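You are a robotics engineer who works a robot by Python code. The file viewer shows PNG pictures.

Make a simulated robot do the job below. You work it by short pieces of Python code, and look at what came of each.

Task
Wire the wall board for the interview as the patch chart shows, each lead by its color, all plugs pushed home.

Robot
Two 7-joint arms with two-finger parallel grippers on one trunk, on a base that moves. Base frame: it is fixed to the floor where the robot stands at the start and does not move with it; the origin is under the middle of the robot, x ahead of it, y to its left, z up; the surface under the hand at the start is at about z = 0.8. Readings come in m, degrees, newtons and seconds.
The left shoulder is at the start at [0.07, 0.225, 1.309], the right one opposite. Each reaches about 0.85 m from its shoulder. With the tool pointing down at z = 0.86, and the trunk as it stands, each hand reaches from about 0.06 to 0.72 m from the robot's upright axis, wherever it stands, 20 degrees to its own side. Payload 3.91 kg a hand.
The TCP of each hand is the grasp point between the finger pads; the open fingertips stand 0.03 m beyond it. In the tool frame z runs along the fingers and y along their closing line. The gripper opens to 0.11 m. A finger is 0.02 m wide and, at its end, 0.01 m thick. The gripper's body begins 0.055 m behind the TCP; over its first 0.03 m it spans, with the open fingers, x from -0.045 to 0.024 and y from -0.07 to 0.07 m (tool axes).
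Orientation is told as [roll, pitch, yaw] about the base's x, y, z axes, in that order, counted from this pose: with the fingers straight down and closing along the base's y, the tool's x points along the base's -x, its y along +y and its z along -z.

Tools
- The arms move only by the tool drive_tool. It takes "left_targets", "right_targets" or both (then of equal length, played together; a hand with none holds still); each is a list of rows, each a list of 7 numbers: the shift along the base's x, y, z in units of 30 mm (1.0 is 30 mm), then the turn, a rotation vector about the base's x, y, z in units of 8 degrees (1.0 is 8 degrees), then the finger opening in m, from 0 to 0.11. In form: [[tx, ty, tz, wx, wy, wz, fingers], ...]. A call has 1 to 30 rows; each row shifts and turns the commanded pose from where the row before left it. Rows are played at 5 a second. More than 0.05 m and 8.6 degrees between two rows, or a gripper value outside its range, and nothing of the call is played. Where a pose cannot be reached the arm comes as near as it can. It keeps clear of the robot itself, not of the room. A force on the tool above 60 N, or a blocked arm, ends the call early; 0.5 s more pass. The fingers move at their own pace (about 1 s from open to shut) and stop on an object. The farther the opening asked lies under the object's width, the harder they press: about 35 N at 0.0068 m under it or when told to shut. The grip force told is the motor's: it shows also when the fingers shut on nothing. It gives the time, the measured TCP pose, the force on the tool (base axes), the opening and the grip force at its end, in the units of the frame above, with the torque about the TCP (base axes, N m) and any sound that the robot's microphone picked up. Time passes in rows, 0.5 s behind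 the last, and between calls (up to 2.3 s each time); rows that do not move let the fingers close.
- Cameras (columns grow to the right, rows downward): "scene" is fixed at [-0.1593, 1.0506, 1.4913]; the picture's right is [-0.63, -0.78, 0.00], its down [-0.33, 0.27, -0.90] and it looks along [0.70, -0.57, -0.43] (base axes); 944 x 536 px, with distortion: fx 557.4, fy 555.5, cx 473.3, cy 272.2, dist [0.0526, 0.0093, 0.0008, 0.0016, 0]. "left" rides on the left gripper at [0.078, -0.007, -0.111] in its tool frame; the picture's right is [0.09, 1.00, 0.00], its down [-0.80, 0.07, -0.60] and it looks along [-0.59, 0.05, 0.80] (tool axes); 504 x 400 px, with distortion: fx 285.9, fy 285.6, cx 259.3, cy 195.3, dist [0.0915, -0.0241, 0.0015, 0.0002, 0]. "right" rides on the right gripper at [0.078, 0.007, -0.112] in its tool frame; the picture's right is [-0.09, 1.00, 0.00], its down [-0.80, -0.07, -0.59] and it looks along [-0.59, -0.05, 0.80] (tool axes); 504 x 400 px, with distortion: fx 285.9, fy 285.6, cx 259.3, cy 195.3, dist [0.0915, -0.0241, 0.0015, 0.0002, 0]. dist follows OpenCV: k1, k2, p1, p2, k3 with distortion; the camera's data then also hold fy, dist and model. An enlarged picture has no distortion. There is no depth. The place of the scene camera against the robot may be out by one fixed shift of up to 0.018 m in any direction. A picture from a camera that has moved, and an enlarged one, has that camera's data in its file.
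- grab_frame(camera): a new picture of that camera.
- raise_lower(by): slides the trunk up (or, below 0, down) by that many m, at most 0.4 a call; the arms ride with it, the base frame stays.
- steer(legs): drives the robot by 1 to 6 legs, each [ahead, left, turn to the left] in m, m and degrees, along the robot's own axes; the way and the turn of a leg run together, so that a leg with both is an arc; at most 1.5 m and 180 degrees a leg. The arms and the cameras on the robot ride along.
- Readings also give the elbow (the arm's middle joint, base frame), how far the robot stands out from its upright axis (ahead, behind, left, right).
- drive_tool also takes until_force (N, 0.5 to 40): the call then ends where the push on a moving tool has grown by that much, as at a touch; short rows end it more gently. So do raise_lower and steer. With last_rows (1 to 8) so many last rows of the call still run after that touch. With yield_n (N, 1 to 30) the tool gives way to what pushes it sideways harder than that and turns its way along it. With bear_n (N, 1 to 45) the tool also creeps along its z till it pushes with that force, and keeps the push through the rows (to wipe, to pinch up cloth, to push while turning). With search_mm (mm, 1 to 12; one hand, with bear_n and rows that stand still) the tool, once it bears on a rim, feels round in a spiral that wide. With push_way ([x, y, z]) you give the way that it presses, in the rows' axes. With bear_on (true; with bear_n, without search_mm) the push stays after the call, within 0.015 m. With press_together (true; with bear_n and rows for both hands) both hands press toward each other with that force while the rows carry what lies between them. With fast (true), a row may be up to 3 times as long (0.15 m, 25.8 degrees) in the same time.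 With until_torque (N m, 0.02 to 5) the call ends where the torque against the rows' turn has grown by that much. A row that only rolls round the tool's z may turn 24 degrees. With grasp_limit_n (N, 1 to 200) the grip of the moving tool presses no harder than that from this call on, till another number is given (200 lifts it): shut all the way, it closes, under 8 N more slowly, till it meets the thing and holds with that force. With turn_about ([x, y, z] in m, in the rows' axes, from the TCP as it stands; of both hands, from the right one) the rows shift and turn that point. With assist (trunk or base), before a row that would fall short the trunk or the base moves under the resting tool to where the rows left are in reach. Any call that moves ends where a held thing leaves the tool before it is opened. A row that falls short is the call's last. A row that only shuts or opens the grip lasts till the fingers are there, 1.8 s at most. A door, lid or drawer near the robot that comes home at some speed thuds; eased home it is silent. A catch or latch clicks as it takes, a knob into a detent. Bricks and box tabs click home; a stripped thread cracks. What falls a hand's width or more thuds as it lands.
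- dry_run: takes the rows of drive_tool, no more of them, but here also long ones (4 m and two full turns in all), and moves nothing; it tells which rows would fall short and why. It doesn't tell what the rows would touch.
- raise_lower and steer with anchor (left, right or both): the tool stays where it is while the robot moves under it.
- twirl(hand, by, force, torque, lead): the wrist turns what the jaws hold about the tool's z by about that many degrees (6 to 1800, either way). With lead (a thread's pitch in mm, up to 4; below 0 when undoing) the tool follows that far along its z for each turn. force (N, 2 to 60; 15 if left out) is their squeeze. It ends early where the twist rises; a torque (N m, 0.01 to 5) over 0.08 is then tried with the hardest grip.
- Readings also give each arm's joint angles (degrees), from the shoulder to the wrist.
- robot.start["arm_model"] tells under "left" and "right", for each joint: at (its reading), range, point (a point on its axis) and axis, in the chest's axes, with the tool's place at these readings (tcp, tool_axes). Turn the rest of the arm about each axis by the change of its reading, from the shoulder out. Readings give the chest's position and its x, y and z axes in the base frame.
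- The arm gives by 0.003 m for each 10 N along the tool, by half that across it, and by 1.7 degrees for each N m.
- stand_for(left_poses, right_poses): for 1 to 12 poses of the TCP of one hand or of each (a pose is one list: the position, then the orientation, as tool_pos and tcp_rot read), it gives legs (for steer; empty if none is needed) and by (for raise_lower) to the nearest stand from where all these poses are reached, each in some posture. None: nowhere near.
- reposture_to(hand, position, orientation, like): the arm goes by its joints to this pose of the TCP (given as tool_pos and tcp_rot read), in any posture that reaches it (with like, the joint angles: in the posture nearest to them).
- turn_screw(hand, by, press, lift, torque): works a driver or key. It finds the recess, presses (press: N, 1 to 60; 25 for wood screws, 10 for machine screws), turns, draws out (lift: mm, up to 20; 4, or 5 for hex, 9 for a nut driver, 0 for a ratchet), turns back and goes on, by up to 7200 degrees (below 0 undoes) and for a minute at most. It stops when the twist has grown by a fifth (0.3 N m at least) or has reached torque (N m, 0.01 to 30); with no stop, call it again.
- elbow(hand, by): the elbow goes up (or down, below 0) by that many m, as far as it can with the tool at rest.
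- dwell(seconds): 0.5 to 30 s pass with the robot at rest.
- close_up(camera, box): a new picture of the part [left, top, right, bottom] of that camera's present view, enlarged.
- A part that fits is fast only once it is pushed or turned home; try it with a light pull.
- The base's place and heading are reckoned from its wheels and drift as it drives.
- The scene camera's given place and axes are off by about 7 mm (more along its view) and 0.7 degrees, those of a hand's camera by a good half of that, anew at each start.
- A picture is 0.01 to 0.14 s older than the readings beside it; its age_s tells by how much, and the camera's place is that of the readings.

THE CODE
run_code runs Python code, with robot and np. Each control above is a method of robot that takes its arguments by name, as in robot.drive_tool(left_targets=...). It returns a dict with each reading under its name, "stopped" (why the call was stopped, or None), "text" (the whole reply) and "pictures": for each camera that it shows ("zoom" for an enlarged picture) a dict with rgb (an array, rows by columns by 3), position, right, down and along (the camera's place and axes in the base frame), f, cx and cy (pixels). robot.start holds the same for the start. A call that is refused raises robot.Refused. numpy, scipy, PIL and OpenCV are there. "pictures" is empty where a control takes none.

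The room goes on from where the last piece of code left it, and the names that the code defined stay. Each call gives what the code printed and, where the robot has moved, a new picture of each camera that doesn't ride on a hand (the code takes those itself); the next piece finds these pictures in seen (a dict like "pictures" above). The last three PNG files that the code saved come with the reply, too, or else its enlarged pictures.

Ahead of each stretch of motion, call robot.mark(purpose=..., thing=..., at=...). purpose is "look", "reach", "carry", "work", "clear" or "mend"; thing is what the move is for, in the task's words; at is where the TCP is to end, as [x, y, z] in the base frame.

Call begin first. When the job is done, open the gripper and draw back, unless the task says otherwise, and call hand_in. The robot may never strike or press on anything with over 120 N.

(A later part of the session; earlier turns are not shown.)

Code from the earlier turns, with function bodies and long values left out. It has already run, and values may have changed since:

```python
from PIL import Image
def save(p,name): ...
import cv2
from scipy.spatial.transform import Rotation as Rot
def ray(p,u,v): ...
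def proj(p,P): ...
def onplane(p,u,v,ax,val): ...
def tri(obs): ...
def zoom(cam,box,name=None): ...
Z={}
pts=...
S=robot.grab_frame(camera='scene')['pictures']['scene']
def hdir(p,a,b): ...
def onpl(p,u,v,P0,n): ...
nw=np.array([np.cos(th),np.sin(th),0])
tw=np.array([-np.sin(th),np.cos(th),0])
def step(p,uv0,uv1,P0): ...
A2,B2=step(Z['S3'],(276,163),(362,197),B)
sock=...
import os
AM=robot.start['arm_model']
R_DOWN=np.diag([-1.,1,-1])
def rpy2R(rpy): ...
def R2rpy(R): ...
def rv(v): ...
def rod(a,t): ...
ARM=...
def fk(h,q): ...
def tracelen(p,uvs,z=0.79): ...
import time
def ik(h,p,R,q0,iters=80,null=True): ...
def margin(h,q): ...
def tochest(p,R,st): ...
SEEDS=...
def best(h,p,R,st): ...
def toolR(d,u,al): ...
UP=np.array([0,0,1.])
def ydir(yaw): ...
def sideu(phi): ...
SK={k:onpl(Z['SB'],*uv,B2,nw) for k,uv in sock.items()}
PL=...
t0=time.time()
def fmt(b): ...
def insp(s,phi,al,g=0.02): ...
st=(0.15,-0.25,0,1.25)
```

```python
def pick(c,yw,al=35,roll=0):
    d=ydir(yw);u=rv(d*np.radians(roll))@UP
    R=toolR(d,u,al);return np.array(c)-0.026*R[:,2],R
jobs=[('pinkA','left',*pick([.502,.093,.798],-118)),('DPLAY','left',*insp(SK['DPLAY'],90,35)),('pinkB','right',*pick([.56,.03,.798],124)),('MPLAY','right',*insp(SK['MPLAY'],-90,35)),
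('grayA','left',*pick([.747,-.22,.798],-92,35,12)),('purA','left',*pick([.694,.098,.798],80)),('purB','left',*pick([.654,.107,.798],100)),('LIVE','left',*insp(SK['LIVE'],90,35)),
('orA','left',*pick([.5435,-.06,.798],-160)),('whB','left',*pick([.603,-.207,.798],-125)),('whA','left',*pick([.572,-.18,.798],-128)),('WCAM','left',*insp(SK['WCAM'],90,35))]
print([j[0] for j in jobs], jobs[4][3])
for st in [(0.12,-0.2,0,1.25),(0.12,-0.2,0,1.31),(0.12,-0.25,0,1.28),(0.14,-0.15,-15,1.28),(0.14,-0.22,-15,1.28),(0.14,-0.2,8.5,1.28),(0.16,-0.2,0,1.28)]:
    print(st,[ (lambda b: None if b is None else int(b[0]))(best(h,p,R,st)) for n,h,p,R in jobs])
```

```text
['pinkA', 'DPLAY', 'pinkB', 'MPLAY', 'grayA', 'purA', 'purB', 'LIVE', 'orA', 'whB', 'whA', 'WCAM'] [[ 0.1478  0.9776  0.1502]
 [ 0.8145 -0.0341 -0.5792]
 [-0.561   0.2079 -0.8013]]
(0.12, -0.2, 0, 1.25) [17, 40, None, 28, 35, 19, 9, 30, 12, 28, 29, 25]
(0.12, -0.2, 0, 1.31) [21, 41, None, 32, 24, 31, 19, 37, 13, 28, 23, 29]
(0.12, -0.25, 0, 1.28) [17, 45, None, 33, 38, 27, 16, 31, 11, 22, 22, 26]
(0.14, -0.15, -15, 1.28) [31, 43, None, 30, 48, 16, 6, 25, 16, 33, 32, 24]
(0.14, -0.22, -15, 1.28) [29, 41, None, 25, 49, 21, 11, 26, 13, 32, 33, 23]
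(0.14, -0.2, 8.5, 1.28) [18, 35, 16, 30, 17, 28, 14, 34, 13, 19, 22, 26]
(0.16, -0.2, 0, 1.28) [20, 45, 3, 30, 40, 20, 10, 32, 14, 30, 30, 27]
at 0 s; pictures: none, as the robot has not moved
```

```python
from scipy.interpolate import CubicSpline,PchipInterpolator
LAST=dict(robot.start)
def upd(r):
    global LAST
    for k,v in r.items():
        if k not in('pictures',): LAST[k]=v
    return r
def pose(h): return np.array(LAST[h+'_tool_pos'],float),rpy2R(LAST[h+'_tcp_rot'])
GRIP={'left':0.11,'right':0.11}
def dense(p0,R0,g0,wps,blend=0.35):
    """polyline through waypoints (p,R,g), corners rounded; returns dense samples"""
    P=[p0];Q=[R0];G=[g0];idx=[0]
    for p,R,g in wps:
        pa,Ra,ga=P[-1],Q[-1],G[-1];w=Rot.from_matrix(R@Ra.T).as_rotvec()
        c=max(np.linalg.norm(p-pa)/0.04,np.degrees(np.linalg.norm(w))/8,0.3);n=int(np.ceil(c*20))
        for i in range(1,n+1):
            s=i/n;P.append(pa+(p-pa)*s);Q.append(rv(w*s)@Ra);G.append(ga+(g-ga)*s)
        idx.append(len(P)-1)
    P=np.array(P);q=Rot.from_matrix(np.array(Q)).as_quat()
    for i in range(1,len(q)):
        if q[i]@q[i-1]<0:q[i]*=-1
    X=np.c_[P,q];Y=X.copy()
    for k in range(1,len(idx)-1):
        m=int(min(idx[k]-idx[k-1],idx[k+1]-idx[k])*min(blend*1.4,0.5));m=min(m,60)
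        if m<2:continue
        a,b,c=X[idx[k]-m],X[idx[k]],X[idx[k]+m]
        for j in range(2*m+1):
            s=j/(2*m);Y[idx[k]-m+j]=(1-s)**2*a+2*s*(1-s)*b+s*s*c
    return Y[:,:3],Rot.from_quat(Y[:,3:]),np.array(G)
def plan(h,wps,vmax=0.042,wmax=8.2,n=None,start=None,blend=0.35):
    p0,R0=start if start is not None else pose(h)
    P,Q,G=dense(p0,R0,GRIP[h],wps,blend)
    ds=np.maximum(np.linalg.norm(np.diff(P,axis=0),axis=1)/vmax,np.degrees((Q[1:]*Q[:-1].inv()).magnitude())/wmax)+1e-6
    s=np.r_[0,np.cumsum(ds)];T=s[-1]
    N=n or max(2,int(np.ceil(T+1.6)))
    v=np.ones(N)
    if N>=6: v[0]=.5;v[-1]=.3;v[-2]=.65;
    elif N>=3: v[0]=.6;v[-1]=.4
    c=np.cumsum(v)/v.sum()*T
    rows=[];pp,RR=p0,R0;poses=[]
    qq=Q.as_quat()
    for i in range(1,len(qq)):
        if qq[i]@qq[i-1]<0:qq[i]*=-1
    for x in c:
        p=np.array([np.interp(x,s,P[:,j]) for j in range(3)]);R=Rot.from_quat([np.interp(x,s,qq[:,j]) for j in range(4)]).as_matrix();g=float(np.interp(x,s,G))
        rows.append([*((p-pp)/0.03),*(np.degrees(Rot.from_matrix(R@RR.T).as_rotvec())/8),round(min(max(g,0),0.11),4)]);pp,RR=p,R;poses.append((p,R))
    return [[float(a) for a in r] for r in rows],poses
def show(r,hs=('left','right')):
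    print('stopped:',r.get('stopped'),'t',r.get('time_s'))
    for h in hs:
        print(h,r.get(h+'_tool_pos'),r.get(h+'_tcp_rot'),'F',r.get(h+'_contact_force'),'M',r.get(h+'_moment'),'w',r.get(h+'_grip_width'),r.get(h+'_gripper_force'),'q',r.get(h+'_joint angles'),'el',r.get(h+'_elbow'))
    known=('time_s','left_','right_','trunk travel','robot x','stands out','chest ')
    ex=[l for l in r['text'].split('\n') if not l.startswith(known)]
    if ex:print('  >>',' | '.join(ex))
def drive(**kw):
    r=upd(robot.drive_tool(**kw))
    for h in('left','right'):
        if kw.get(h+'_targets'):GRIP[h]=kw[h+'_targets'][-1][6]
    return r
st=(0.135,-0.19,4,1.31)
for yw in (100,115,130,150,170,190):
    print(yw,[ (al,fmt(best('left',*pick([.56,.03,.798],yw,al),st)),fmt(best('right',*pick([.56,.03,.798],yw,al),st))) for al in (30,)])
def back(p,R,st):
    Rz=rv([0,0,np.radians(st[2])]);return Rz.T@(p-np.array([st[0],st[1],0])),Rz.T@R
pg,Rg=pick([.502,.093,.798],-118)
pre=back(pg+[0,0,0.06],Rg,st);g=back(pg,Rg,st)
rows,_=plan('left',[(pre[0],pre[1],0.034),(g[0],g[1],0.034)]);print(len(rows))
print(robot.dry_run(left_targets=rows)['text'])
```

```text
100 [(30, '  9 [19, 17, -50, 82, 21, -106, 116]', ' 18 [54, -4, -86, 51, -50, -8, 36]')]
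115 [(30, '  4 [21, 13, -47, 75, 28, -110, 120]', ' 10 [61, -13, -98, 38, -53, 11, 27]')]
130 [(30, '  1 [23, 10, -44, 69, 34, -113, 124]', '   -- ')]
150 [(30, '  2 [74, 3, -129, 44, -81, 22, -82]', '   -- ')]
170 [(30, '  5 [74, 5, -130, 40, -79, 33, -69]', '   -- ')]
190 [(30, '  9 [74, 11, -126, 44, -75, 36, -52]', '   -- ')]
19
left hand would fall short: row 17, 18, 19 (row 17: joint 1, 2 at its end (1 is at the shoulder); short by 0.04 m and 5.0 degrees; another posture of the arm reaches the last pose; with assist the robot looks for a place from which the rows are in reach)
at 0 s; pictures: scene
```

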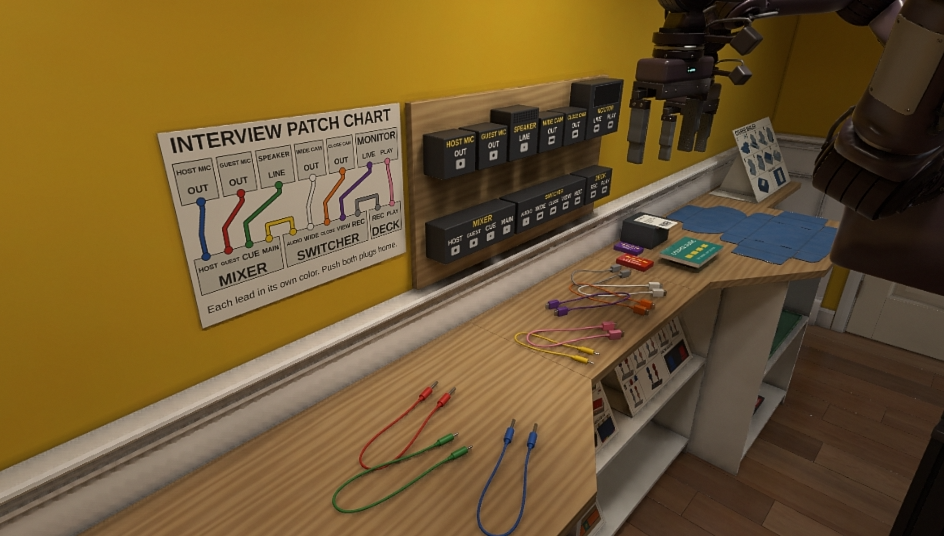

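```python
p0,R0=pose('left')
def slerp(Ra,Rb,s): return rv(Rot.from_matrix(Rb@Ra.T).as_rotvec()*s)@Ra
for via,s in [((0.28,0.33,1.05),0.1),((0.28,0.30,1.0),0.3),((0.25,0.25,1.05),0.0),((0.3,0.2,1.1),0.2),((0.3,0.25,1.0),0.6),((0.25,0.2,1.15),0.5)]:
    rows,_=plan('left',[(np.array(via),slerp(R0,pre[1],s),0.07),(pre[0],pre[1],0.034),(g[0],g[1],0.034)])
    print(via,s,len(rows),robot.dry_run(left_targets=rows)['text'])
print(pre[0],g[0])
```

```text
(0.28, 0.33, 1.05) 0.1 22 every row is in reach
(0.28, 0.3, 1.0) 0.3 21 every row is in reach
(0.25, 0.25, 1.05) 0.0 24 left hand would fall short: row 4, 5, 6, 7, 8 (row 4: joint 4, 5 at its end (1 is at the shoulder); short by 0.014 m and 0.0 degrees; another posture of the arm reaches the last pose; with assist the robot looks for a place from which the rows are in reach)
(0.3, 0.2, 1.1) 0.2 21 left hand would fall short: row 5, 6, 7, 21 (row 5: joint 4, 5 at its end (1 is at the shoulder); short by 0.012 m and 2.0 degrees; another posture of the arm reaches the last pose; with assist the robot looks for a place from which the rows are in reach)
(0.3, 0.25, 1.0) 0.6 19 left hand would fall short: row 17, 18, 19 (row 17: joint 1, 2 at its end (1 is at the shoulder); short by 0.039 m and 5.0 degrees; another posture of the arm reaches the last pose; with assist the robot looks for a place from which the rows are in reach)
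(0.25, 0.2, 1.15) 0.5 19 left hand would fall short: row 5, 6, 7, 8, 9 (row 5: joint 4, 5 at its end (1 is at the shoulder); short by 0.006 m and 2.0 degrees; another posture of the arm reaches the last pose; with assist the robot looks for a place from which the rows are in reach)
[0.3937 0.2694 0.8793] [0.3937 0.2694 0.8193]
at 0 s; pictures: scene
```

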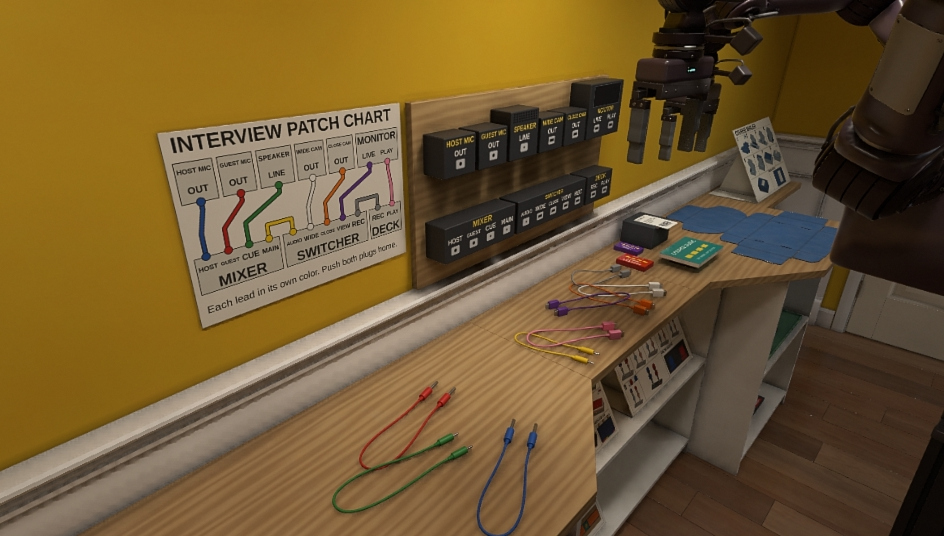

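```python
robot.mark(purpose='reach',thing='pink lead',at=[float(x) for x in pg])
r=upd(robot.steer(legs=[[0.131,-0.195,4]]));print(r['text'])
L1=robot.grab_frame(camera='left')['pictures']['left'];R1=robot.grab_frame(camera='right')['pictures']['right']
save(L1,'a.png');save(R1,'b.png')
```

```text
time_s: 2.4
left_tool_pos: [0.4159, 0.1564, 1.3264]
left_tcp_rot: [0.0, 0.1, 3.8]
left_contact_force: [0.0, 0.2, 0.2]
left_moment: [0.01, -0.02, 0.04]
left_grip_width: 0.1101
left_gripper_force: 0.0
left_joint angles: [20.2, 144.9, 12.3, 123.5, -83.9, 62.9, 123.0]
left_elbow: [0.1152, 0.2031, 1.5497]
right_tool_pos: [0.5784, -0.1294, 1.2592]
right_tcp_rot: [-0.1, 0.1, 3.7]
right_contact_force: [0.2, 0.5, 0.3]
right_moment: [0.0, -0.05, -0.03]
right_grip_width: 0.11
right_gripper_force: 0.1
right_joint angles: [133.6, 4.1, -104.9, 85.0, -83.7, 44.2, 167.5]
right_elbow: [0.4428, -0.3978, 1.5117]
trunk travel left (down, up): [-0.804, 0.136]
robot x, y, heading: [0.1385, -0.1873, 3.9]
stands out: [0.492, 0.265, 0.471, 0.292]
chest position: [0.1425, -0.1899, 1.308]
chest axes: [[0.9977, 0.0672, -0.0039], [-0.0672, 0.9977, -0.0001], [0.0039, 0.0004, 1.0]]
at 2 s; pictures: scene, a.png, b.png
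```

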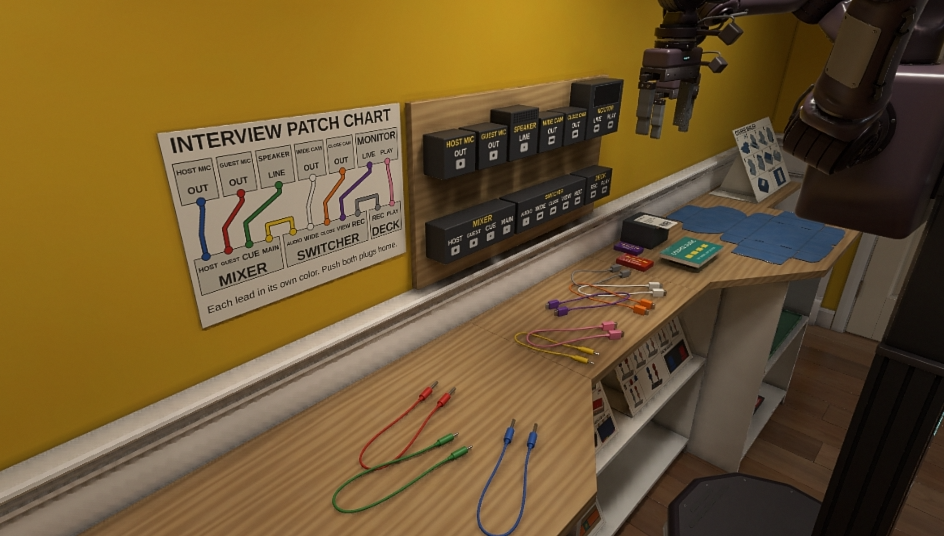

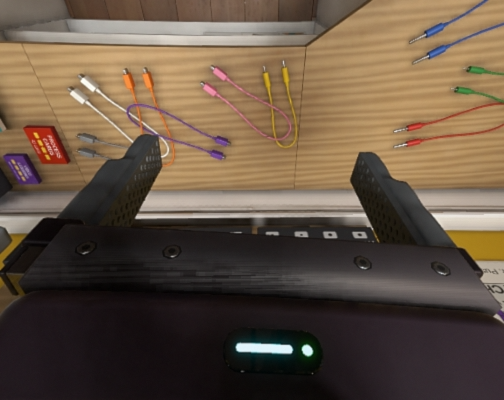

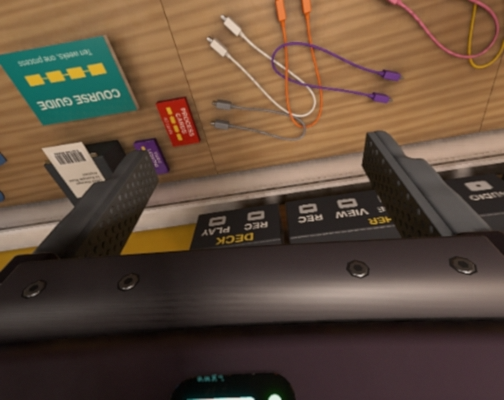

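```python
def zoomh(cam,box,name=None):
    p=zoom(cam,box,name)
    if cam!='scene':
        p['tp'],p['tR']=pose(cam);p['cam']=cam
    else:p['cam']='scene'
    return p
Z['R3']=zoomh('right',[185,170,285,250],'a.png')
Z['R4']=zoomh('right',[280,160,380,240],'b.png')
Z['L4']=zoomh('left',[280,195,380,275],'c.png')
```

```text
at 2 s; pictures: a.png, b.png, c.png
```

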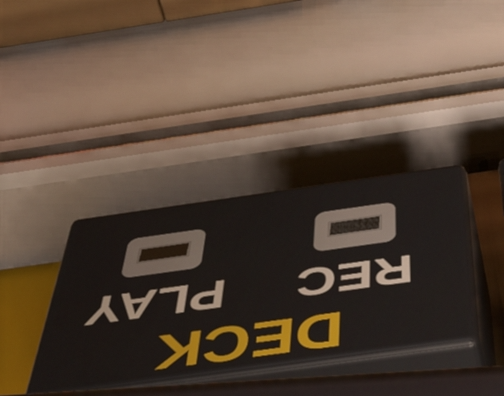

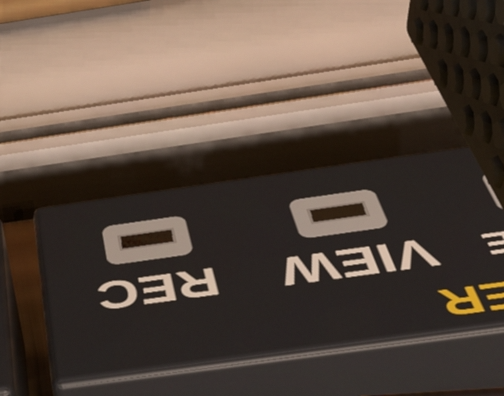

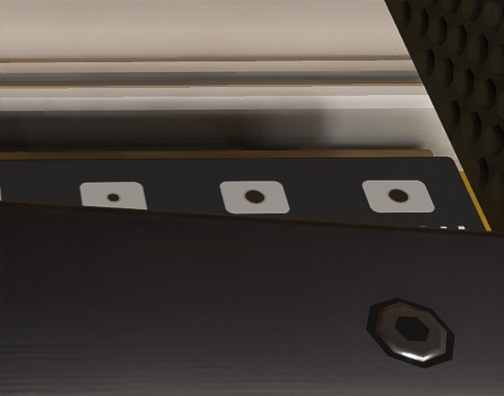

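```python
Z['L5']=zoomh('left',[190,45,315,145],'a.png')
Z['L6']=zoomh('left',[55,55,180,165],'b.png')
Z['R5']=zoomh('right',[195,0,405,150],'c.png')
```

```text
at 2 s; pictures: a.png, b.png, c.png
```

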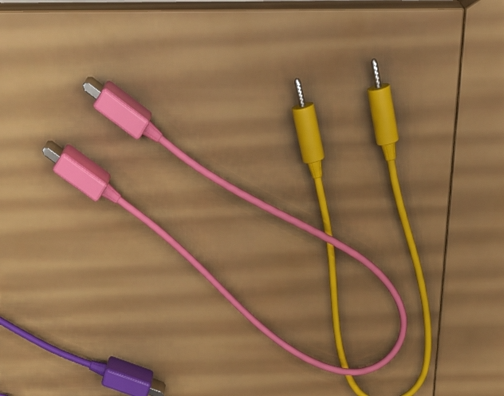

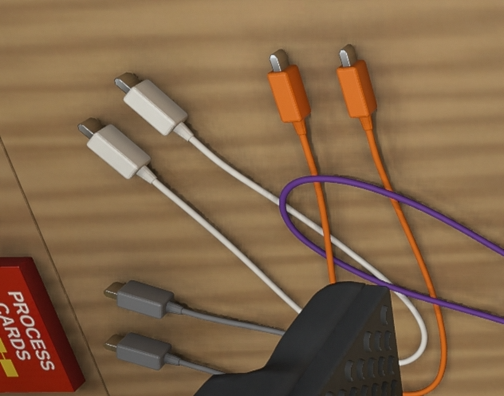

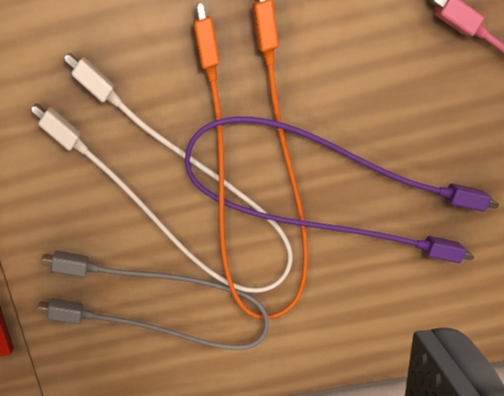

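```python
from scipy import ndimage as ndi
from scipy.optimize import least_squares
def plate(p,uv,rad,dbg=None):
    im=np.asarray(p['rgb']).astype(float);H,W=im.shape[:2]
    x0,x1,y0,y1=int(max(0,uv[0]-rad)),int(min(W,uv[0]+rad)),int(max(0,uv[1]-rad)),int(min(H,uv[1]+rad))
    g=ndi.gaussian_filter(im[y0:y1,x0:x1].mean(2),0.8)
    t,_=cv2.threshold(g.astype('uint8'),0,255,cv2.THRESH_OTSU)
    m=ndi.binary_fill_holes(g>t);m=ndi.binary_opening(m,iterations=2);lab,n=ndi.label(m);b=None
    for i in range(1,n+1):
        ys,xs=np.nonzero(lab==i)
        if len(xs)<60:continue
        d=np.hypot(xs.mean()+x0-uv[0],ys.mean()+y0-uv[1])
        if b is None or d<b[0]:b=(d,xs,ys,i)
    _,xs,ys,i=b
    c=np.array([xs.mean()+x0,ys.mean()+y0])
    cnt=max(cv2.findContours((lab==i).astype('uint8'),cv2.RETR_EXTERNAL,cv2.CHAIN_APPROX_NONE)[0],key=len)[:,0,:]+[x0,y0]
    return c,cnt
OBS=[]  # (camname,stand,picture,point,u,v,sigma_rad)
def lite(p): return {k:v for k,v in p.items() if k!='rgb'}
def addobs(cam,stand,p,name,u,v,sig): OBS.append((cam,stand,lite(p),name,float(u),float(v),sig))
tiles=[]
for k in SK:
    u,v=proj(S,SK[k]);p=zoom('scene',[u-70,v-42,u+70,v+42]);uv=proj(p,SK[k])
    c,cnt=plate(p,uv,60);addobs('scene',1,p,k,*c,0.0003)
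    Q=np.array([onpl(p,*x,SK[k],nw) for x in cnt]);print(k,(c-uv).round(1),'plate',np.ptp(Q@tw).round(4),np.ptp(Q[:,2]).round(4))
    im=np.asarray(p['rgb']).copy();cv2.circle(im,(int(round(c[0])),int(round(c[1]))),2,(255,0,0),-1);cv2.polylines(im,[cnt.astype(np.int32)],True,(0,255,0))
    tiles.append(im[int(uv[1])-70:int(uv[1])+70,int(uv[0])-70:int(uv[0])+70])
Image.fromarray(np.vstack([np.hstack(tiles[i*6:i*6+6]) for i in range(3)])).save('a.png')
for key,cam,lst in [('R3','right',[('DPLAY',(164,253)),('DREC',(355,227))]),('R4','right',[('SREC',(147,240)),('VIEW',(339,213))])]:
    for k,uv in lst:
        c,cnt=plate(Z[key],uv,55);print(k,c);addobs(cam,1,Z[key],k,*c,0.0006)
for k,uv in [('CUE',(113,197)),('GUEST',(255,196.5)),('HOST',(398.5,195.5))]: addobs('left',1,Z['L4'],k,*uv,0.0006)
```

```text
HOSTMIC [0.6 0.5] plate 0.0249 0.0184
GUESTMIC [-0.2 -0.4] plate 0.0251 0.0184
SPK [-0.   0.9] plate 0.025 0.0183
WCAM [ 0.5 -0.3] plate 0.0251 0.0184
CCAM [ 0.6 -1.9] plate 0.025 0.0183
LIVE [ 0. -1.] plate 0.025 0.0183
MPLAY [-0.2 -1.8] plate 0.0252 0.0183
HOST [ 0.7 -2.4] plate 0.0252 0.0183
GUEST [-0.1  0.7] plate 0.0247 0.0183
CUE [-0.4  0.5] plate 0.0248 0.0183
MAIN [-1.1 -0.6] plate 0.0249 0.0182
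AUDIO [-0.9 -0.3] plate 0.0248 0.0183
WIDE [0.2 0.4] plate 0.0251 0.0183
CLOSE [ 0.6 -1. ] plate 0.0249 0.0183
VIEW [ 2.  -0.5] plate 0.025 0.0182
SREC [-2.1  0.2] plate 0.0248 0.0182
DREC [-0.5 -0.5] plate 0.0252 0.0184
DPLAY [ 1.1 -1. ] plate 0.0253 0.0182
DPLAY [163.8061 253.0127]
DREC [354.729  226.4014]
SREC [146.3809 239.9852]
VIEW [337.5546 213.3582]
at 2 s; pictures: a.png
```

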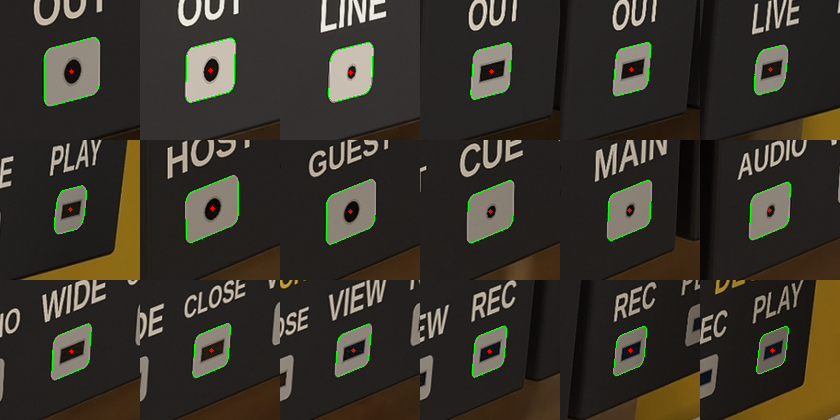

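```python
camof=lambda p:'scene' if np.allclose(p['position'],S['position']) else None
for k,v in pts.items():
    for p,u,vv in v:
        cam='scene' if camof(p) else('left' if p is Z['L1'] else 'right')
        addobs(cam,1 if cam=='scene' else 0,p,k,u,vv,1.5/p['f'])
for key,cam,lst in [('L5','left',{'pinkA body':(124,110),'pinkB body':(82,173),'yelA tip':(374,60),'yelA body':(383,117),'yelB tip':(297,80),'yelB body':(309,133),'purA':(128,377)}),
 ('L6','left',{'whA':(155,105),'whB':(118,150),'orA':(357,90),'orB':(289,96),'grA':(143,299),'grB':(141,351)}),
 ('R5','right',{'whA':(92,79),'whB':(58,128),'orB':(206,44),'grA':(70,264),'grB':(66,311),'purA':(468,197),'purB':(444,249)})]:
    for k,uv in lst.items(): addobs(cam,1,Z[key],k,*uv,1.5/Z[key]['f'])
UPR=['HOSTMIC','GUESTMIC','SPK','WCAM','CCAM','LIVE','MPLAY'];SN=list(SK)
CAL={c:np.zeros(6) for c in('left','right','scene')};DRIFT={}
FLATN=['pinkA body','pinkB body','purA','purB','orA','orB','whA','whB','grA','grB']
def fix(p,cam,cal=None):
    c=(cal or CAL)[cam];M=np.c_[p['right'],p['down'],p['along']];U,_,V=np.linalg.svd(M);M=U@V
    q=dict(p);q['position']=np.array(p['position'])+M@c[:3];M=M@rv(c[3:]);q['right'],q['down'],q['along']=M.T;return q
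PT={}
def BA(ref=1,verbose=True,extra=None):
    global nw,tw,WD
    names=sorted({o[3] for o in OBS if o[3] not in SN});stands=sorted({o[1] for o in OBS if o[0]!='scene'}-{ref})
    for n in names:
        if n not in PT: PT[n]=tri([(o[2],o[4],o[5]) for o in OBS if o[3]==n])[0]
    x0=np.r_[CAL['left'],CAL['right'],CAL['scene'],np.zeros(3*len(stands)),np.arctan2(nw[1],nw[0]),SK['HOST']@nw,SK['HOSTMIC'][2],SK['HOST'][2],0.799,[SK[k]@tw for k in SN],np.ravel([PT[n] for n in names])]
    pre=[]
    for cam,stn,p,n,u,v,sg in OBS:
        M=np.c_[p['right'],p['down'],p['along']];U,_,V=np.linalg.svd(M);M=U@V;o,d=ray(p,u,v);dc=np.linalg.solve(np.c_[p['right'],p['down'],p['along']],d);pre.append((o,M,dc/np.linalg.norm(dc)))
    def un(x):
        cal={'left':x[:6],'right':x[6:12],'scene':x[12:18]};i=18;dr={}
        for s_ in stands:dr[s_]=x[i:i+3];i+=3
        a,D,zu,zl,zf=x[i:i+5];i+=5;n_=np.array([np.cos(a),np.sin(a),0]);t_=np.array([-np.sin(a),np.cos(a),0]);P={}
        for k in SN:P[k]=n_*D+t_*x[i]+UP*(zu if k in UPR else zl);i+=1
        for k in names:P[k]=x[i:i+3];i+=3
        return cal,dr,n_,t_,D,zf,P
    def res(x):
        cal,dr,n_,t_,D,zf,P=un(x);r=[];RC={c:rv(cal[c][3:]) for c in cal};RD={s_:rv([0,0,dr[s_][2]]) for s_ in dr}
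        for (cam,stn,p,n,u,v,sg),(o,M,dc) in zip(OBS,pre):
            X=P[n]
            if cam!='scene' and stn!=ref: X=RD[stn]@X+np.r_[dr[stn][:2],0]
            c=RC[cam].T@(M.T@(X-o)-cal[cam][:3]);L=np.linalg.norm(c);c=c/L
            s2=np.hypot(sg,0 if cam=='scene' else np.hypot(0.0004/L,0.001))
            r+=list((c-dc)/s2)
        for c in('left','right'):r+=list(cal[c][:3]/0.003)+list(cal[c][3:]/np.radians(0.35))
        r+=list(cal['scene'][:3]/0.012)+list(cal['scene'][3:]/np.radians(0.6))
        for s_ in dr:r+=list(dr[s_]/[0.004,0.004,0.005])
        r+=[(P[k][2]-zf)/0.0004 for k in FLATN if k in P]
        if extra:r+=extra(P,zf)
        return np.array(r)
    sol=least_squares(res,x0,loss='soft_l1',f_scale=2,x_scale=0.001)
    cal,dr,nw,tw,WD,zf,P=un(sol.x);CAL.update(cal);DRIFT.update(dr)
    for k in SN:SK[k]=P[k]
    for k in names:PT[k]=P[k]
    cov=np.linalg.inv(sol.jac.T@sol.jac);sd=np.sqrt(np.diag(cov));i=18+3*len(stands)
    if verbose:
        for j,c in enumerate(('left','right','scene')):print(c,(cal[c][:3]*1000).round(1),np.degrees(cal[c][3:]).round(2),'sd',(sd[6*j:6*j+3]*1000).round(1),np.degrees(sd[6*j+3:6*j+6]).round(2))
        print('drift',dr,'wall',np.degrees(np.arctan2(nw[1],nw[0])).round(2),'D',round(WD,4),'z',SK['LIVE'][2].round(4),SK['HOST'][2].round(4),'zf',round(zf,4),'sd',sd[i:i+6],'rms',np.sqrt(np.mean(sol.fun**2)).round(2))
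        rr=np.linalg.norm(sol.fun[:3*len(OBS)].reshape(-1,3),axis=1)
        print('worst',[(OBS[j][0],OBS[j][3],rr[j].round(1)) for j in np.argsort(-rr)[:5]])
    return zf
ZF=BA()
for k in SN:print(k,SK[k],round(SK[k]@tw,4))
for k in PT:print(k,PT[k])
```

```text
left [ 0.1  1.  -6. ] [0.13 0.19 0.15] sd [2.6 2.6 3.4] [0.26 0.22 0.21]
right [ 0.5 -1.   4.8] [-0.06 -0.19 -0.01] sd [2.7 2.6 3.4] [0.26 0.26 0.21]
scene [ 2.3  2.7 10.1] [ 0.38  0.37 -0.56] sd [6.6 5.  9.5] [0.18 0.23 0.22]
drift {0: array([0.0019, 0.0001, 0.001 ])} wall 9.18 D 0.7499 z 1.2155 1.0361 zf 0.8123 sd [0.0045 0.0043 0.0036 0.0046 0.006  0.0045] rms 0.26
worst [('scene', 'orB', np.float64(0.9)), ('scene', 'whB', np.float64(0.8)), ('left', 'grB', np.float64(0.7)), ('left', 'greenA tip', np.float64(0.7)), ('right', 'orA', np.float64(0.7))]
HOSTMIC [0.6978 0.3828 1.2155] 0.2666
GUESTMIC [0.7137 0.2841 1.2155] 0.1666
SPK [0.7305 0.1803 1.2155] 0.0614
WCAM [0.7473 0.0766 1.2155] -0.0436
CCAM [ 0.7633 -0.0224  1.2155] -0.1439
LIVE [ 0.7792 -0.1211  1.2155] -0.2438
MPLAY [ 0.7904 -0.1904  1.2155] -0.3141
HOST [0.6954 0.3976 1.0361] 0.2816
GUEST [0.7044 0.3415 1.0361] 0.2248
CUE [0.7134 0.2863 1.0361] 0.1688
MAIN [0.7225 0.23   1.0361] 0.1118
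AUDIO [0.7341 0.158  1.0361] 0.0388
WIDE [0.743  0.1027 1.0361] -0.0172
CLOSE [0.752  0.0473 1.0361] -0.0733
VIEW [ 0.7609 -0.008   1.0361] -0.1293
SREC [ 0.7699 -0.0634  1.0361] -0.1854
DREC [ 0.7824 -0.1406  1.0361] -0.2636
DPLAY [ 0.792  -0.2     1.0361] -0.3238
blueA body [0.3639 0.4832 0.812 ]
blueA tip [0.3896 0.4482 0.8118]
blueB body [0.3971 0.5075 0.8125]
blueB tip [0.422  0.4723 0.8126]
grA [ 0.6901 -0.2031  0.8123]
grB [ 0.7298 -0.211   0.8123]
greenA body [0.4172 0.6015 0.8118]
greenA tip [0.4178 0.5733 0.8095]
greenB body [0.4574 0.6006 0.8116]
greenB tip [0.4582 0.5726 0.8094]
orA [ 0.5351 -0.058   0.8123]
orB [ 0.5439 -0.0969  0.8122]
pinkA body [0.4969 0.0886 0.8123]
pinkB body [0.5317 0.069  0.8123]
purA [0.646  0.1022 0.8124]
purB [0.6847 0.0931 0.8123]
redA body [0.5456 0.5397 0.8126]
redA tip [0.5629 0.4995 0.8125]
redB body [0.5827 0.5558 0.8131]
redB tip [0.6006 0.5152 0.8116]
whA [ 0.562  -0.1747  0.8123]
whB [ 0.5922 -0.2014  0.8124]
yelA body [0.4803 0.222  0.8064]
yelA tip [0.4542 0.2121 0.8074]
yelB body [0.4949 0.1852 0.8067]
yelB tip [0.4692 0.1747 0.8079]
at 2 s; pictures: none, as the robot has not moved
```

```python
ROUNDN=['yelA body','yelB body','greenA body','greenB body']
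def extra(P,zf): return [(P[k][2]-(zf-0.0035))/0.0012 for k in ROUNDN]+[(P[k][2]-(zf-0.003))/0.002 for k in['blueA body','blueB body','redA body','redB body']]
ZF=BA(extra=extra)
f5=fix(Z['L5'],'left')
a=onplane(f5,160,140,2,ZF);b=onplane(f5,89,85,2,ZF);yawA=np.degrees(np.arctan2(*(b-a)[1::-1]));print('yaw pinkA',yawA,PT['pinkA body'])
def rob(p): 
    x,y,h=LAST['robot x, y, heading'];return rv([0,0,np.radians(h)])@np.array(p)+[x,y,0]
pg,Rg=pick(PT['pinkA body'],yawA)
pre=pg+[0,0,0.06]-0.01*ydir(yawA)
p0,R0_=pose('left')
wl=[(rob((0.285,0.33,1.05)),slerp(R0_,Rg,0.12),0.07),(pre,Rg,0.034)]
rowsL,_=plan('left',wl)
Rw=toolR(ydir(45),UP,45);pw=np.array([0.48,-0.50,1.27])
rowsR,_=plan('right',[(pw,Rw,0.11)],n=len(rowsL))
print(len(rowsL),robot.dry_run(left_targets=rowsL,right_targets=rowsR)['text'])
```

```text
left [ 0.6  0.9 -5.7] [0.15 0.14 0.16] sd [2.6 2.6 3.3] [0.26 0.22 0.21]
right [ 0.1 -0.8  4.7] [ 0.04 -0.07  0.01] sd [2.7 2.6 3.3] [0.26 0.25 0.21]
scene [ 2.1  1.2 10.3] [ 0.3   0.39 -0.63] sd [6.6 4.9 9.5] [0.17 0.23 0.21]
drift {0: array([0.0016, 0.0009, 0.0014])} wall 9.16 D 0.7495 z 1.2155 1.0361 zf 0.8128 sd [0.0045 0.0042 0.0035 0.0045 0.0059 0.0045] rms 0.31
worst [('scene', 'yelA body', np.float64(1.2)), ('left', 'grB', np.float64(0.9)), ('scene', 'orB', np.float64(0.9)), ('scene', 'whB', np.float64(0.8)), ('right', 'grB', np.float64(0.8))]
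yaw pinkA -119.10687785243701 [0.4963 0.0886 0.8128]
21 right hand would fall short: row 15, 16, 17, 18, 19, 20, 21 (row 15: joint 1, 4, 5 at its end (1 is at the shoulder); short by 0.008 m and 1.0 degrees; another posture of the arm reaches the last pose; with assist the robot looks for a place from which the rows are in reach)
at 2 s; pictures: scene
```

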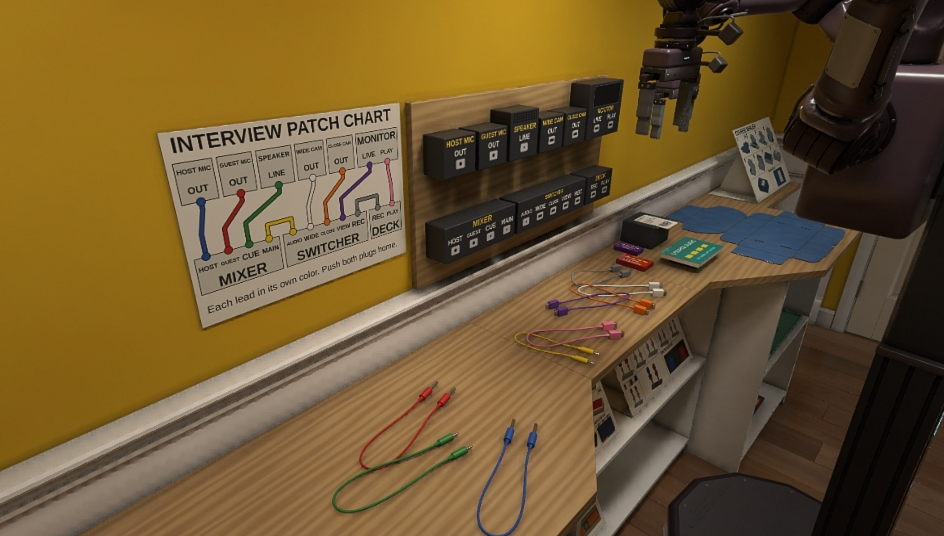

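```python
for pw,yw,al in [((0.55,-0.50,1.24),55,45),((0.56,-0.52,1.22),55,42),((0.53,-0.48,1.22),55,45),((0.58,-0.50,1.26),60,45),((0.52,-0.50,1.18),55,50)]:
    rowsR,_=plan('right',[(np.array(pw),toolR(ydir(yw),UP,al),0.11)],n=len(rowsL))
    print(pw,yw,al,robot.dry_run(left_targets=rowsL,right_targets=rowsR)['text'])
```

```text
(0.55, -0.5, 1.24) 55 45 every row is in reach
(0.56, -0.52, 1.22) 55 42 every row is in reach
(0.53, -0.48, 1.22) 55 45 every row is in reach
(0.58, -0.5, 1.26) 60 45 every row is in reach
(0.52, -0.5, 1.18) 55 50 every row is in reach
at 2 s; pictures: scene
```

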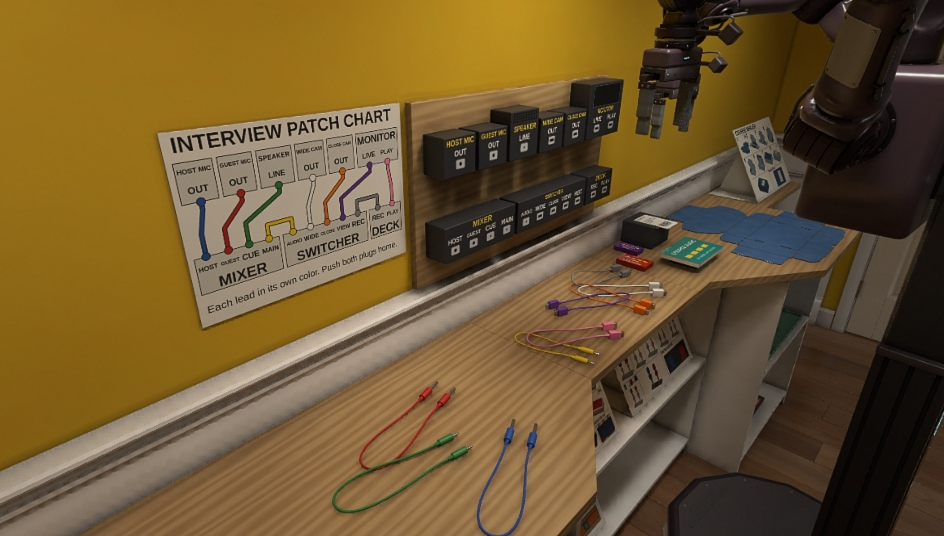

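```python
rowsR,_=plan('right',[(np.array((0.55,-0.50,1.25)),toolR(ydir(58),UP,46),0.11)],n=len(rowsL))
print(robot.dry_run(left_targets=rowsL,right_targets=rowsR)['text'])
robot.mark(purpose='reach',thing='pink lead, first plug',at=[float(x) for x in pg])
r=drive(left_targets=rowsL,right_targets=rowsR);show(r);print(pre,R2rpy(Rg),r['chest position'])
L2=robot.grab_frame(camera='left')['pictures']['left'];R2=robot.grab_frame(camera='right')['pictures']['right']
save(L2,'a.png');save(R2,'b.png')
def look(cam,P,half,name=None):
    p=robot.grab_frame(camera=cam)['pictures'][cam];u,v=proj(fix(p,cam),P);H,W=p['rgb'].shape[:2];hh=half*H/W
    u=np.clip(u,half,W-half);v=np.clip(v,hh,H-hh)
    return zoomh(cam,[u-half,v-hh,u+half,v+hh],name)
Z['L7']=look('left',PT['pinkA body'],50,'c.png');print(proj(fix(Z['L7'],'left'),PT['pinkA body']))
```

```text
every row is in reach
stopped: None t 8.1
left [0.5057, 0.1084, 0.8961] [-0.3, -35.2, -118.8] F [0.8, -0.1, 0.0] M [-0.03, 0.0, -0.01] w 0.0344 0.0 q [52.6, 59.6, -72.6, 84.2, -80.6, 17.9, -13.8] el [0.3102, 0.2957, 1.2115]
right [0.5473, -0.5011, 1.2493] [0.2, -46.1, 58.0] F [0.3, -0.6, -0.6] M [0.01, 0.01, -0.05] w 0.11 0.0 q [132.0, 104.2, -95.9, 121.6, -82.9, 34.1, 67.4] el [0.2052, -0.7078, 1.274]
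  >> left joints allow a turn about the tool's z of: [160.0, -180.0] | right joints allow a turn about the tool's z of: [100.0, -240.0]
[0.5084 0.1104 0.8941] [   0.      -35.     -119.1069] [0.1403, -0.1887, 1.3093]
[252.1094 194.6362]
at 8 s; pictures: scene, a.png, b.png, c.png
```

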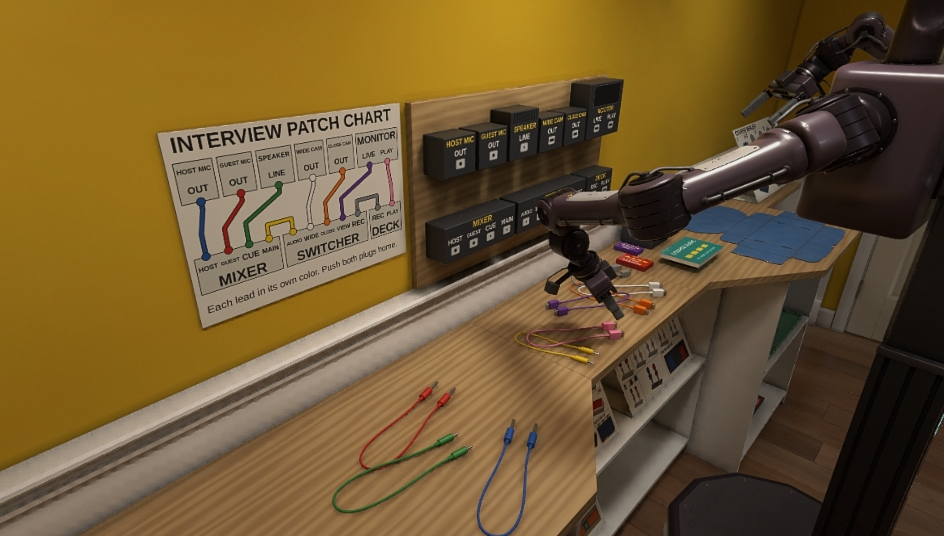

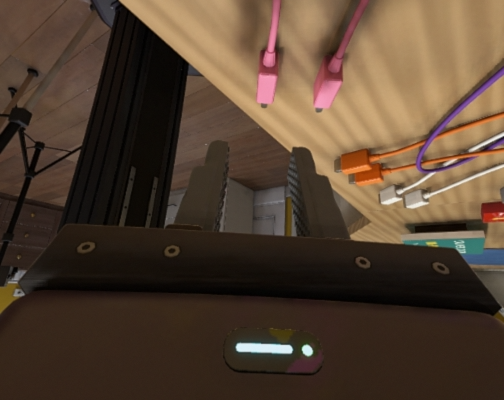

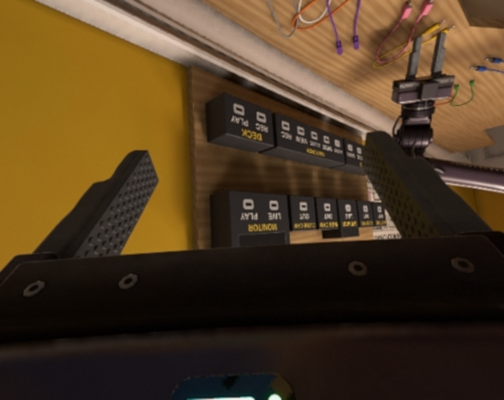

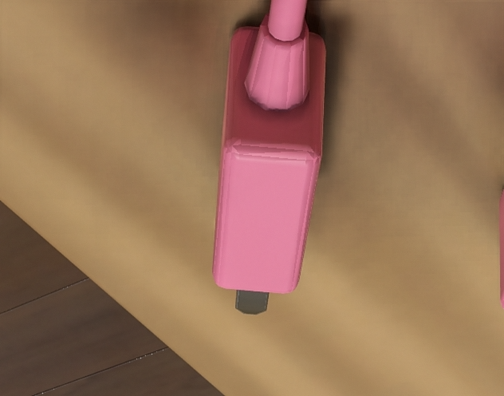

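```python
def seesock(cam,names,stand=1,half=42,sig=0.0005,add=True,sheet=None):
    tiles=[];out={}
    for k in names:
        p=look(cam,SK[k],half);f=fix(p,cam);uv=proj(f,SK[k])
        rad=max(np.abs(proj(f,SK[k]+tw*0.013*a+UP*0.01*b)-uv).max() for a in(-1,1) for b in(-1,1))*1.35+8
        try:c,cnt=plate(p,uv,rad)
        except Exception as e: print(k,'fail');continue
        Q=np.array([onpl(f,*x,SK[k],nw) for x in cnt]);w,h=np.ptp(Q@tw),np.ptp(Q[:,2]);ok=abs(w-0.025)<0.002 and abs(h-0.0184)<0.0015
        # centre in the plane (free of perspective bias)
        m=cv2.moments((np.c_[Q@tw,Q[:,2]]*1000-[SK[k]@tw*1000,SK[k][2]*1000]).astype('float32'));C=SK[k]+(tw*m['m10']+UP*m['m01'])/m['m00']/1000;c=proj(f,C)
        print(k,'off mm (t,z)',((C-SK[k])@tw*1000).round(2),((C-SK[k])[2]*1000).round(2),'plate',(w*1000).round(1),(h*1000).round(1),ok)
        if ok:
            out[k]=C
            if add:addobs(cam,stand,p,k,*c,sig)
        im=np.ascontiguousarray(p['rgb']).copy();cv2.polylines(im,[cnt.astype(np.int32)],True,(0,255,0));cv2.circle(im,(int(round(c[0])),int(round(c[1]))),2,(255,0,0),-1);tiles.append(cv2.resize(im,(252,200)))
    if sheet and tiles:
        while len(tiles)%4:tiles.append(tiles[0]*0)
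        Image.fromarray(np.vstack([np.hstack(tiles[i:i+4]) for i in range(0,len(tiles),4)])).save(sheet)
    return out
seesock('right',['DPLAY','DREC','SREC','VIEW','CLOSE','WIDE','AUDIO','MAIN','MPLAY','LIVE','CCAM','WCAM','SPK','GUESTMIC'],sheet='a.png')
Z['L8']=zoomh('left',[325,130,450,230],'b.png')
Z['R6']=zoomh('right',[320,0,460,110],'c.png')
```

```text
DPLAY off mm (t,z) -2.84 1.15 plate 25.4 18.3 True
DREC off mm (t,z) -3.0 1.03 plate 25.4 18.2 True
SREC off mm (t,z) -3.24 1.0 plate 25.5 18.4 True
VIEW off mm (t,z) -3.35 0.92 plate 25.5 18.4 True
CLOSE off mm (t,z) -2.94 0.89 plate 25.6 18.4 True
WIDE off mm (t,z) -2.95 0.86 plate 25.9 18.4 True
AUDIO off mm (t,z) -2.78 0.78 plate 25.8 18.6 True
MAIN off mm (t,z) -2.33 0.74 plate 26.0 18.5 True
MPLAY off mm (t,z) -3.75 0.88 plate 25.4 18.2 True
LIVE off mm (t,z) -3.96 0.93 plate 25.4 18.3 True
CCAM off mm (t,z) -3.89 1.0 plate 25.6 18.2 True
WCAM off mm (t,z) -3.89 1.11 plate 25.7 18.3 True
SPK off mm (t,z) -3.49 1.1 plate 26.1 18.1 True
GUESTMIC off mm (t,z) -3.25 1.24 plate 26.2 18.3 True
at 8 s; pictures: a.png, b.png, c.png
```

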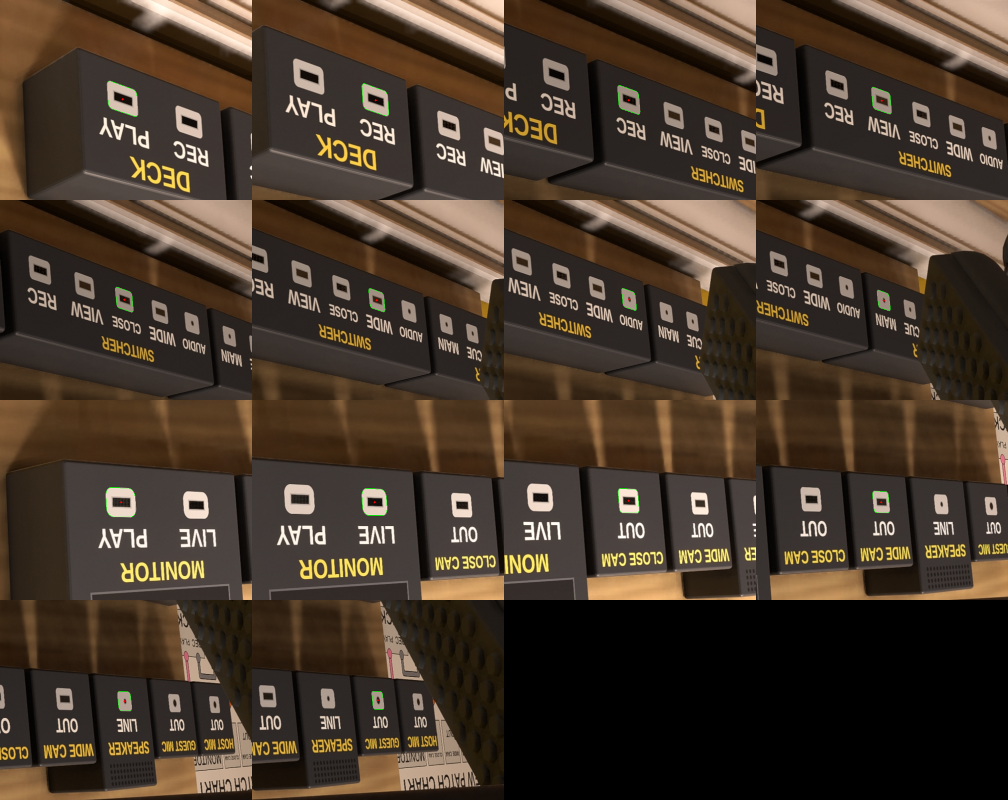

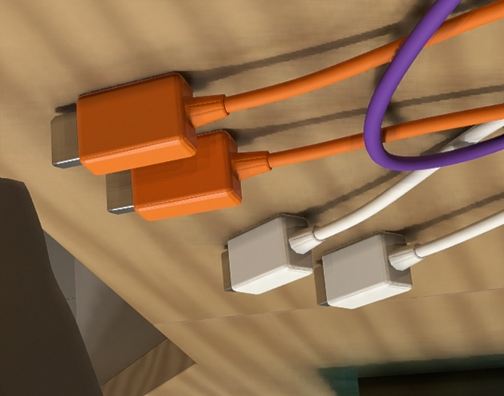

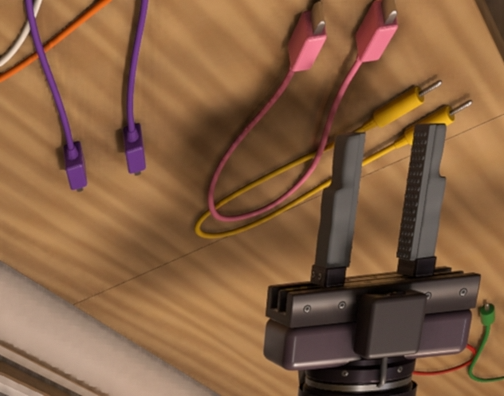

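```python
for key,cam,lst in [('L8','left',{'orA':(137,124),'orB':(186,175),'whA':(269,255),'whB':(366,271)}),('L7','left',{'pinkA body':(267,167)}),
 ('R6','right',{'pinkB body':(307,42),'pinkA body':(377,31),'purB':(76,167),'purA':(135,152),'yelB tip':(441,82),'yelA tip':(471,101),'yelB body':(398,107)})]:
    for k,uv in lst.items(): addobs(cam,1,Z[key],k,*uv,2/Z[key]['f'])
ZF=BA(extra=extra)
from scipy.spatial import ConvexHull
from scipy.optimize import minimize
def rbox(L,T,H,b,x0=0):
    V=[]
    for sx in(-1,1):
        for sy in(-1,1):
            for sz in(-1,1):
                for a in ((0,1,1),(1,0,1),(1,1,0),(.3,.3,1),(.3,1,.3),(1,.3,.3)):
                    V.append([x0+sx*(L/2-b*a[0]),sy*(T/2-b*a[1]),sz*(H/2-b*a[2])])
    return np.array(V)
def cyl(x0,x1,r0,r1=None):
    r1=r0 if r1 is None else r1;a=np.linspace(0,2*np.pi,24,endpoint=False)
    return np.r_[np.c_[np.full(24,x0),r0*np.cos(a),r0*np.sin(a)],np.c_[np.full(24,x1),r1*np.cos(a),r1*np.sin(a)]]
def projv(p,X):
    d=X-p['position'];z=d@p['along'];return np.c_[p['cx']+p['f']*(d@p['right'])/z,p['cy']+p['f']*(d@p['down'])/z]
def hull(p,V,c,R):
    uv=projv(p,V@R.T+c);return uv[ConvexHull(uv).vertices]
def plugR(yaw,pitch=0,roll=0): return Rot.from_euler('ZYX',[yaw,pitch,roll],degrees=True).as_matrix()
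def overlay(p,parts,c,R,name=None,im=None,col=(0,255,0)):
    im=np.ascontiguousarray(p['rgb']).copy() if im is None else im
    for V in parts: cv2.polylines(im,[np.round(hull(p,V,c,R)*16).astype(np.int32)],True,col,1,cv2.LINE_AA,4)
    if name:Image.fromarray(im).save(name)
    return im
def inpoly(poly,P): return np.array([cv2.pointPolygonTest(poly.astype('float32'),(float(a),float(b)),True) for a,b in P])
def edgefit(views,model,x0,sig,rng=(14,8,5,3),part=0,mask=None):
    """model(x)->(parts,c,R); views: list of corrected zoom pictures"""
    x=np.array(x0,float);labs=[ndi.gaussian_filter(cv2.cvtColor(np.asarray(p['rgb']).astype('uint8'),cv2.COLOR_RGB2LAB).astype(float)*[0.5,1.3,1.3],(1,1,0)) for p in views]
    for rg in rng:
        parts,c,R=model(x);data=[]
        for p,lab in zip(views,labs):
            V=parts[part];uv=projv(p,V@R.T+c);hv=ConvexHull(uv).vertices;oth=[hull(p,W,c,R) for j,W in enumerate(parts) if j!=part]
            for a,b in zip(hv,np.roll(hv,-1)):
                e=uv[b]-uv[a];Ln=np.linalg.norm(e)
                if Ln<8:continue
                n=np.array([e[1],-e[0]])/Ln
                for s in np.linspace(0.12,0.88,int(min(10,max(2,Ln/8)))):
                    m=uv[a]+s*e
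                    if not(rg<m[0]<lab.shape[1]-rg and rg<m[1]<lab.shape[0]-rg):continue
                    if mask is not None and not mask(p,V[a]+s*(V[b]-V[a]),m):continue
                    ts=np.arange(-rg-1,rg+1.01,0.5);P=m+ts[:,None]*n
                    prof=np.stack([ndi.map_coordinates(lab[...,j],[P[:,1],P[:,0]],order=1,mode='nearest') for j in range(3)],1)
                    g=np.linalg.norm(prof[4:]-prof[:-4],axis=1)*np.exp(-0.5*(ts[2:-2]/(rg*1.0))**2);j=g.argmax()
                    if g[j]<3:continue
                    data.append((p,a,b,s,n,m+ts[2+j]*n,min(1,g[j]/12)))
        def res(x):
            parts,c,R=model(x);V=parts[part]
            return np.r_[[w*(n@(projv(p,((V[a]+s*(V[b]-V[a]))@R.T+c)[None])[0]-m)) for p,a,b,s,n,m,w in data],(x-x0)/sig]
        sol=least_squares(res,x,loss='cauchy',f_scale=max(1,rg/4),x_scale=sig);x=sol.x
    return x,np.median(np.abs(sol.fun[:len(data)])),len(data)
def flatparts(L=0.030,T=0.012,H=0.021,b=0.0012): return [rbox(L,T,H,b),rbox(0.010,0.0045,0.014,0.0003,L/2+0.005),cyl(-L/2,-L/2-0.011,0.004,0.0027)]
vs=[fix(Z['L7'],'left'),fix(look('right',PT['pinkA body'],42),'right'),fix(look('scene',PT['pinkA body'],70),'scene')]
x,e,n=edgefit(vs,lambda x:(flatparts(*x[4:7]),x[:3],plugR(x[3])),np.r_[PT['pinkA body'],yawA,0.03,0.012,0.021],np.array([.003,.003,.003,3,.003,.002,.002]))
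print(x,e,n)
for p,nm in zip(vs,'abc'):overlay(p,flatparts(*x[4:7]),x[:3],plugR(x[3]),nm+'.png')
```

```text
left [-0.4  5.5 -7.6] [0.27 0.25 0.24] sd [1.4 2.1 1.7] [0.17 0.16 0.13]
right [1.6 3.3 4.3] [ 0.15 -0.26 -0.02] sd [2.  1.5 1.8] [0.11 0.14 0.11]
scene [ 1.3 -0.5  2. ] [ 0.32  0.27 -0.54] sd [3.6 2.5 3. ] [0.1  0.14 0.11]
drift {0: array([0.002 , 0.0006, 0.0001])} wall 9.09 D 0.7527 z 1.2187 1.0381 zf 0.813 sd [0.002  0.001  0.0018 0.0016 0.0015 0.0017] rms 0.34
worst [('scene', 'yelA body', np.float64(1.3)), ('right', 'orA', np.float64(0.9)), ('right', 'orB', np.float64(0.9)), ('right', 'purA', np.float64(0.9)), ('left', 'grB', np.float64(0.9))]
[   0.4979    0.0887    0.813  -118.6623    0.0281    0.0119    0.0192] 0.47640510341788733 110
at 8 s; pictures: a.png, b.png, c.png
```

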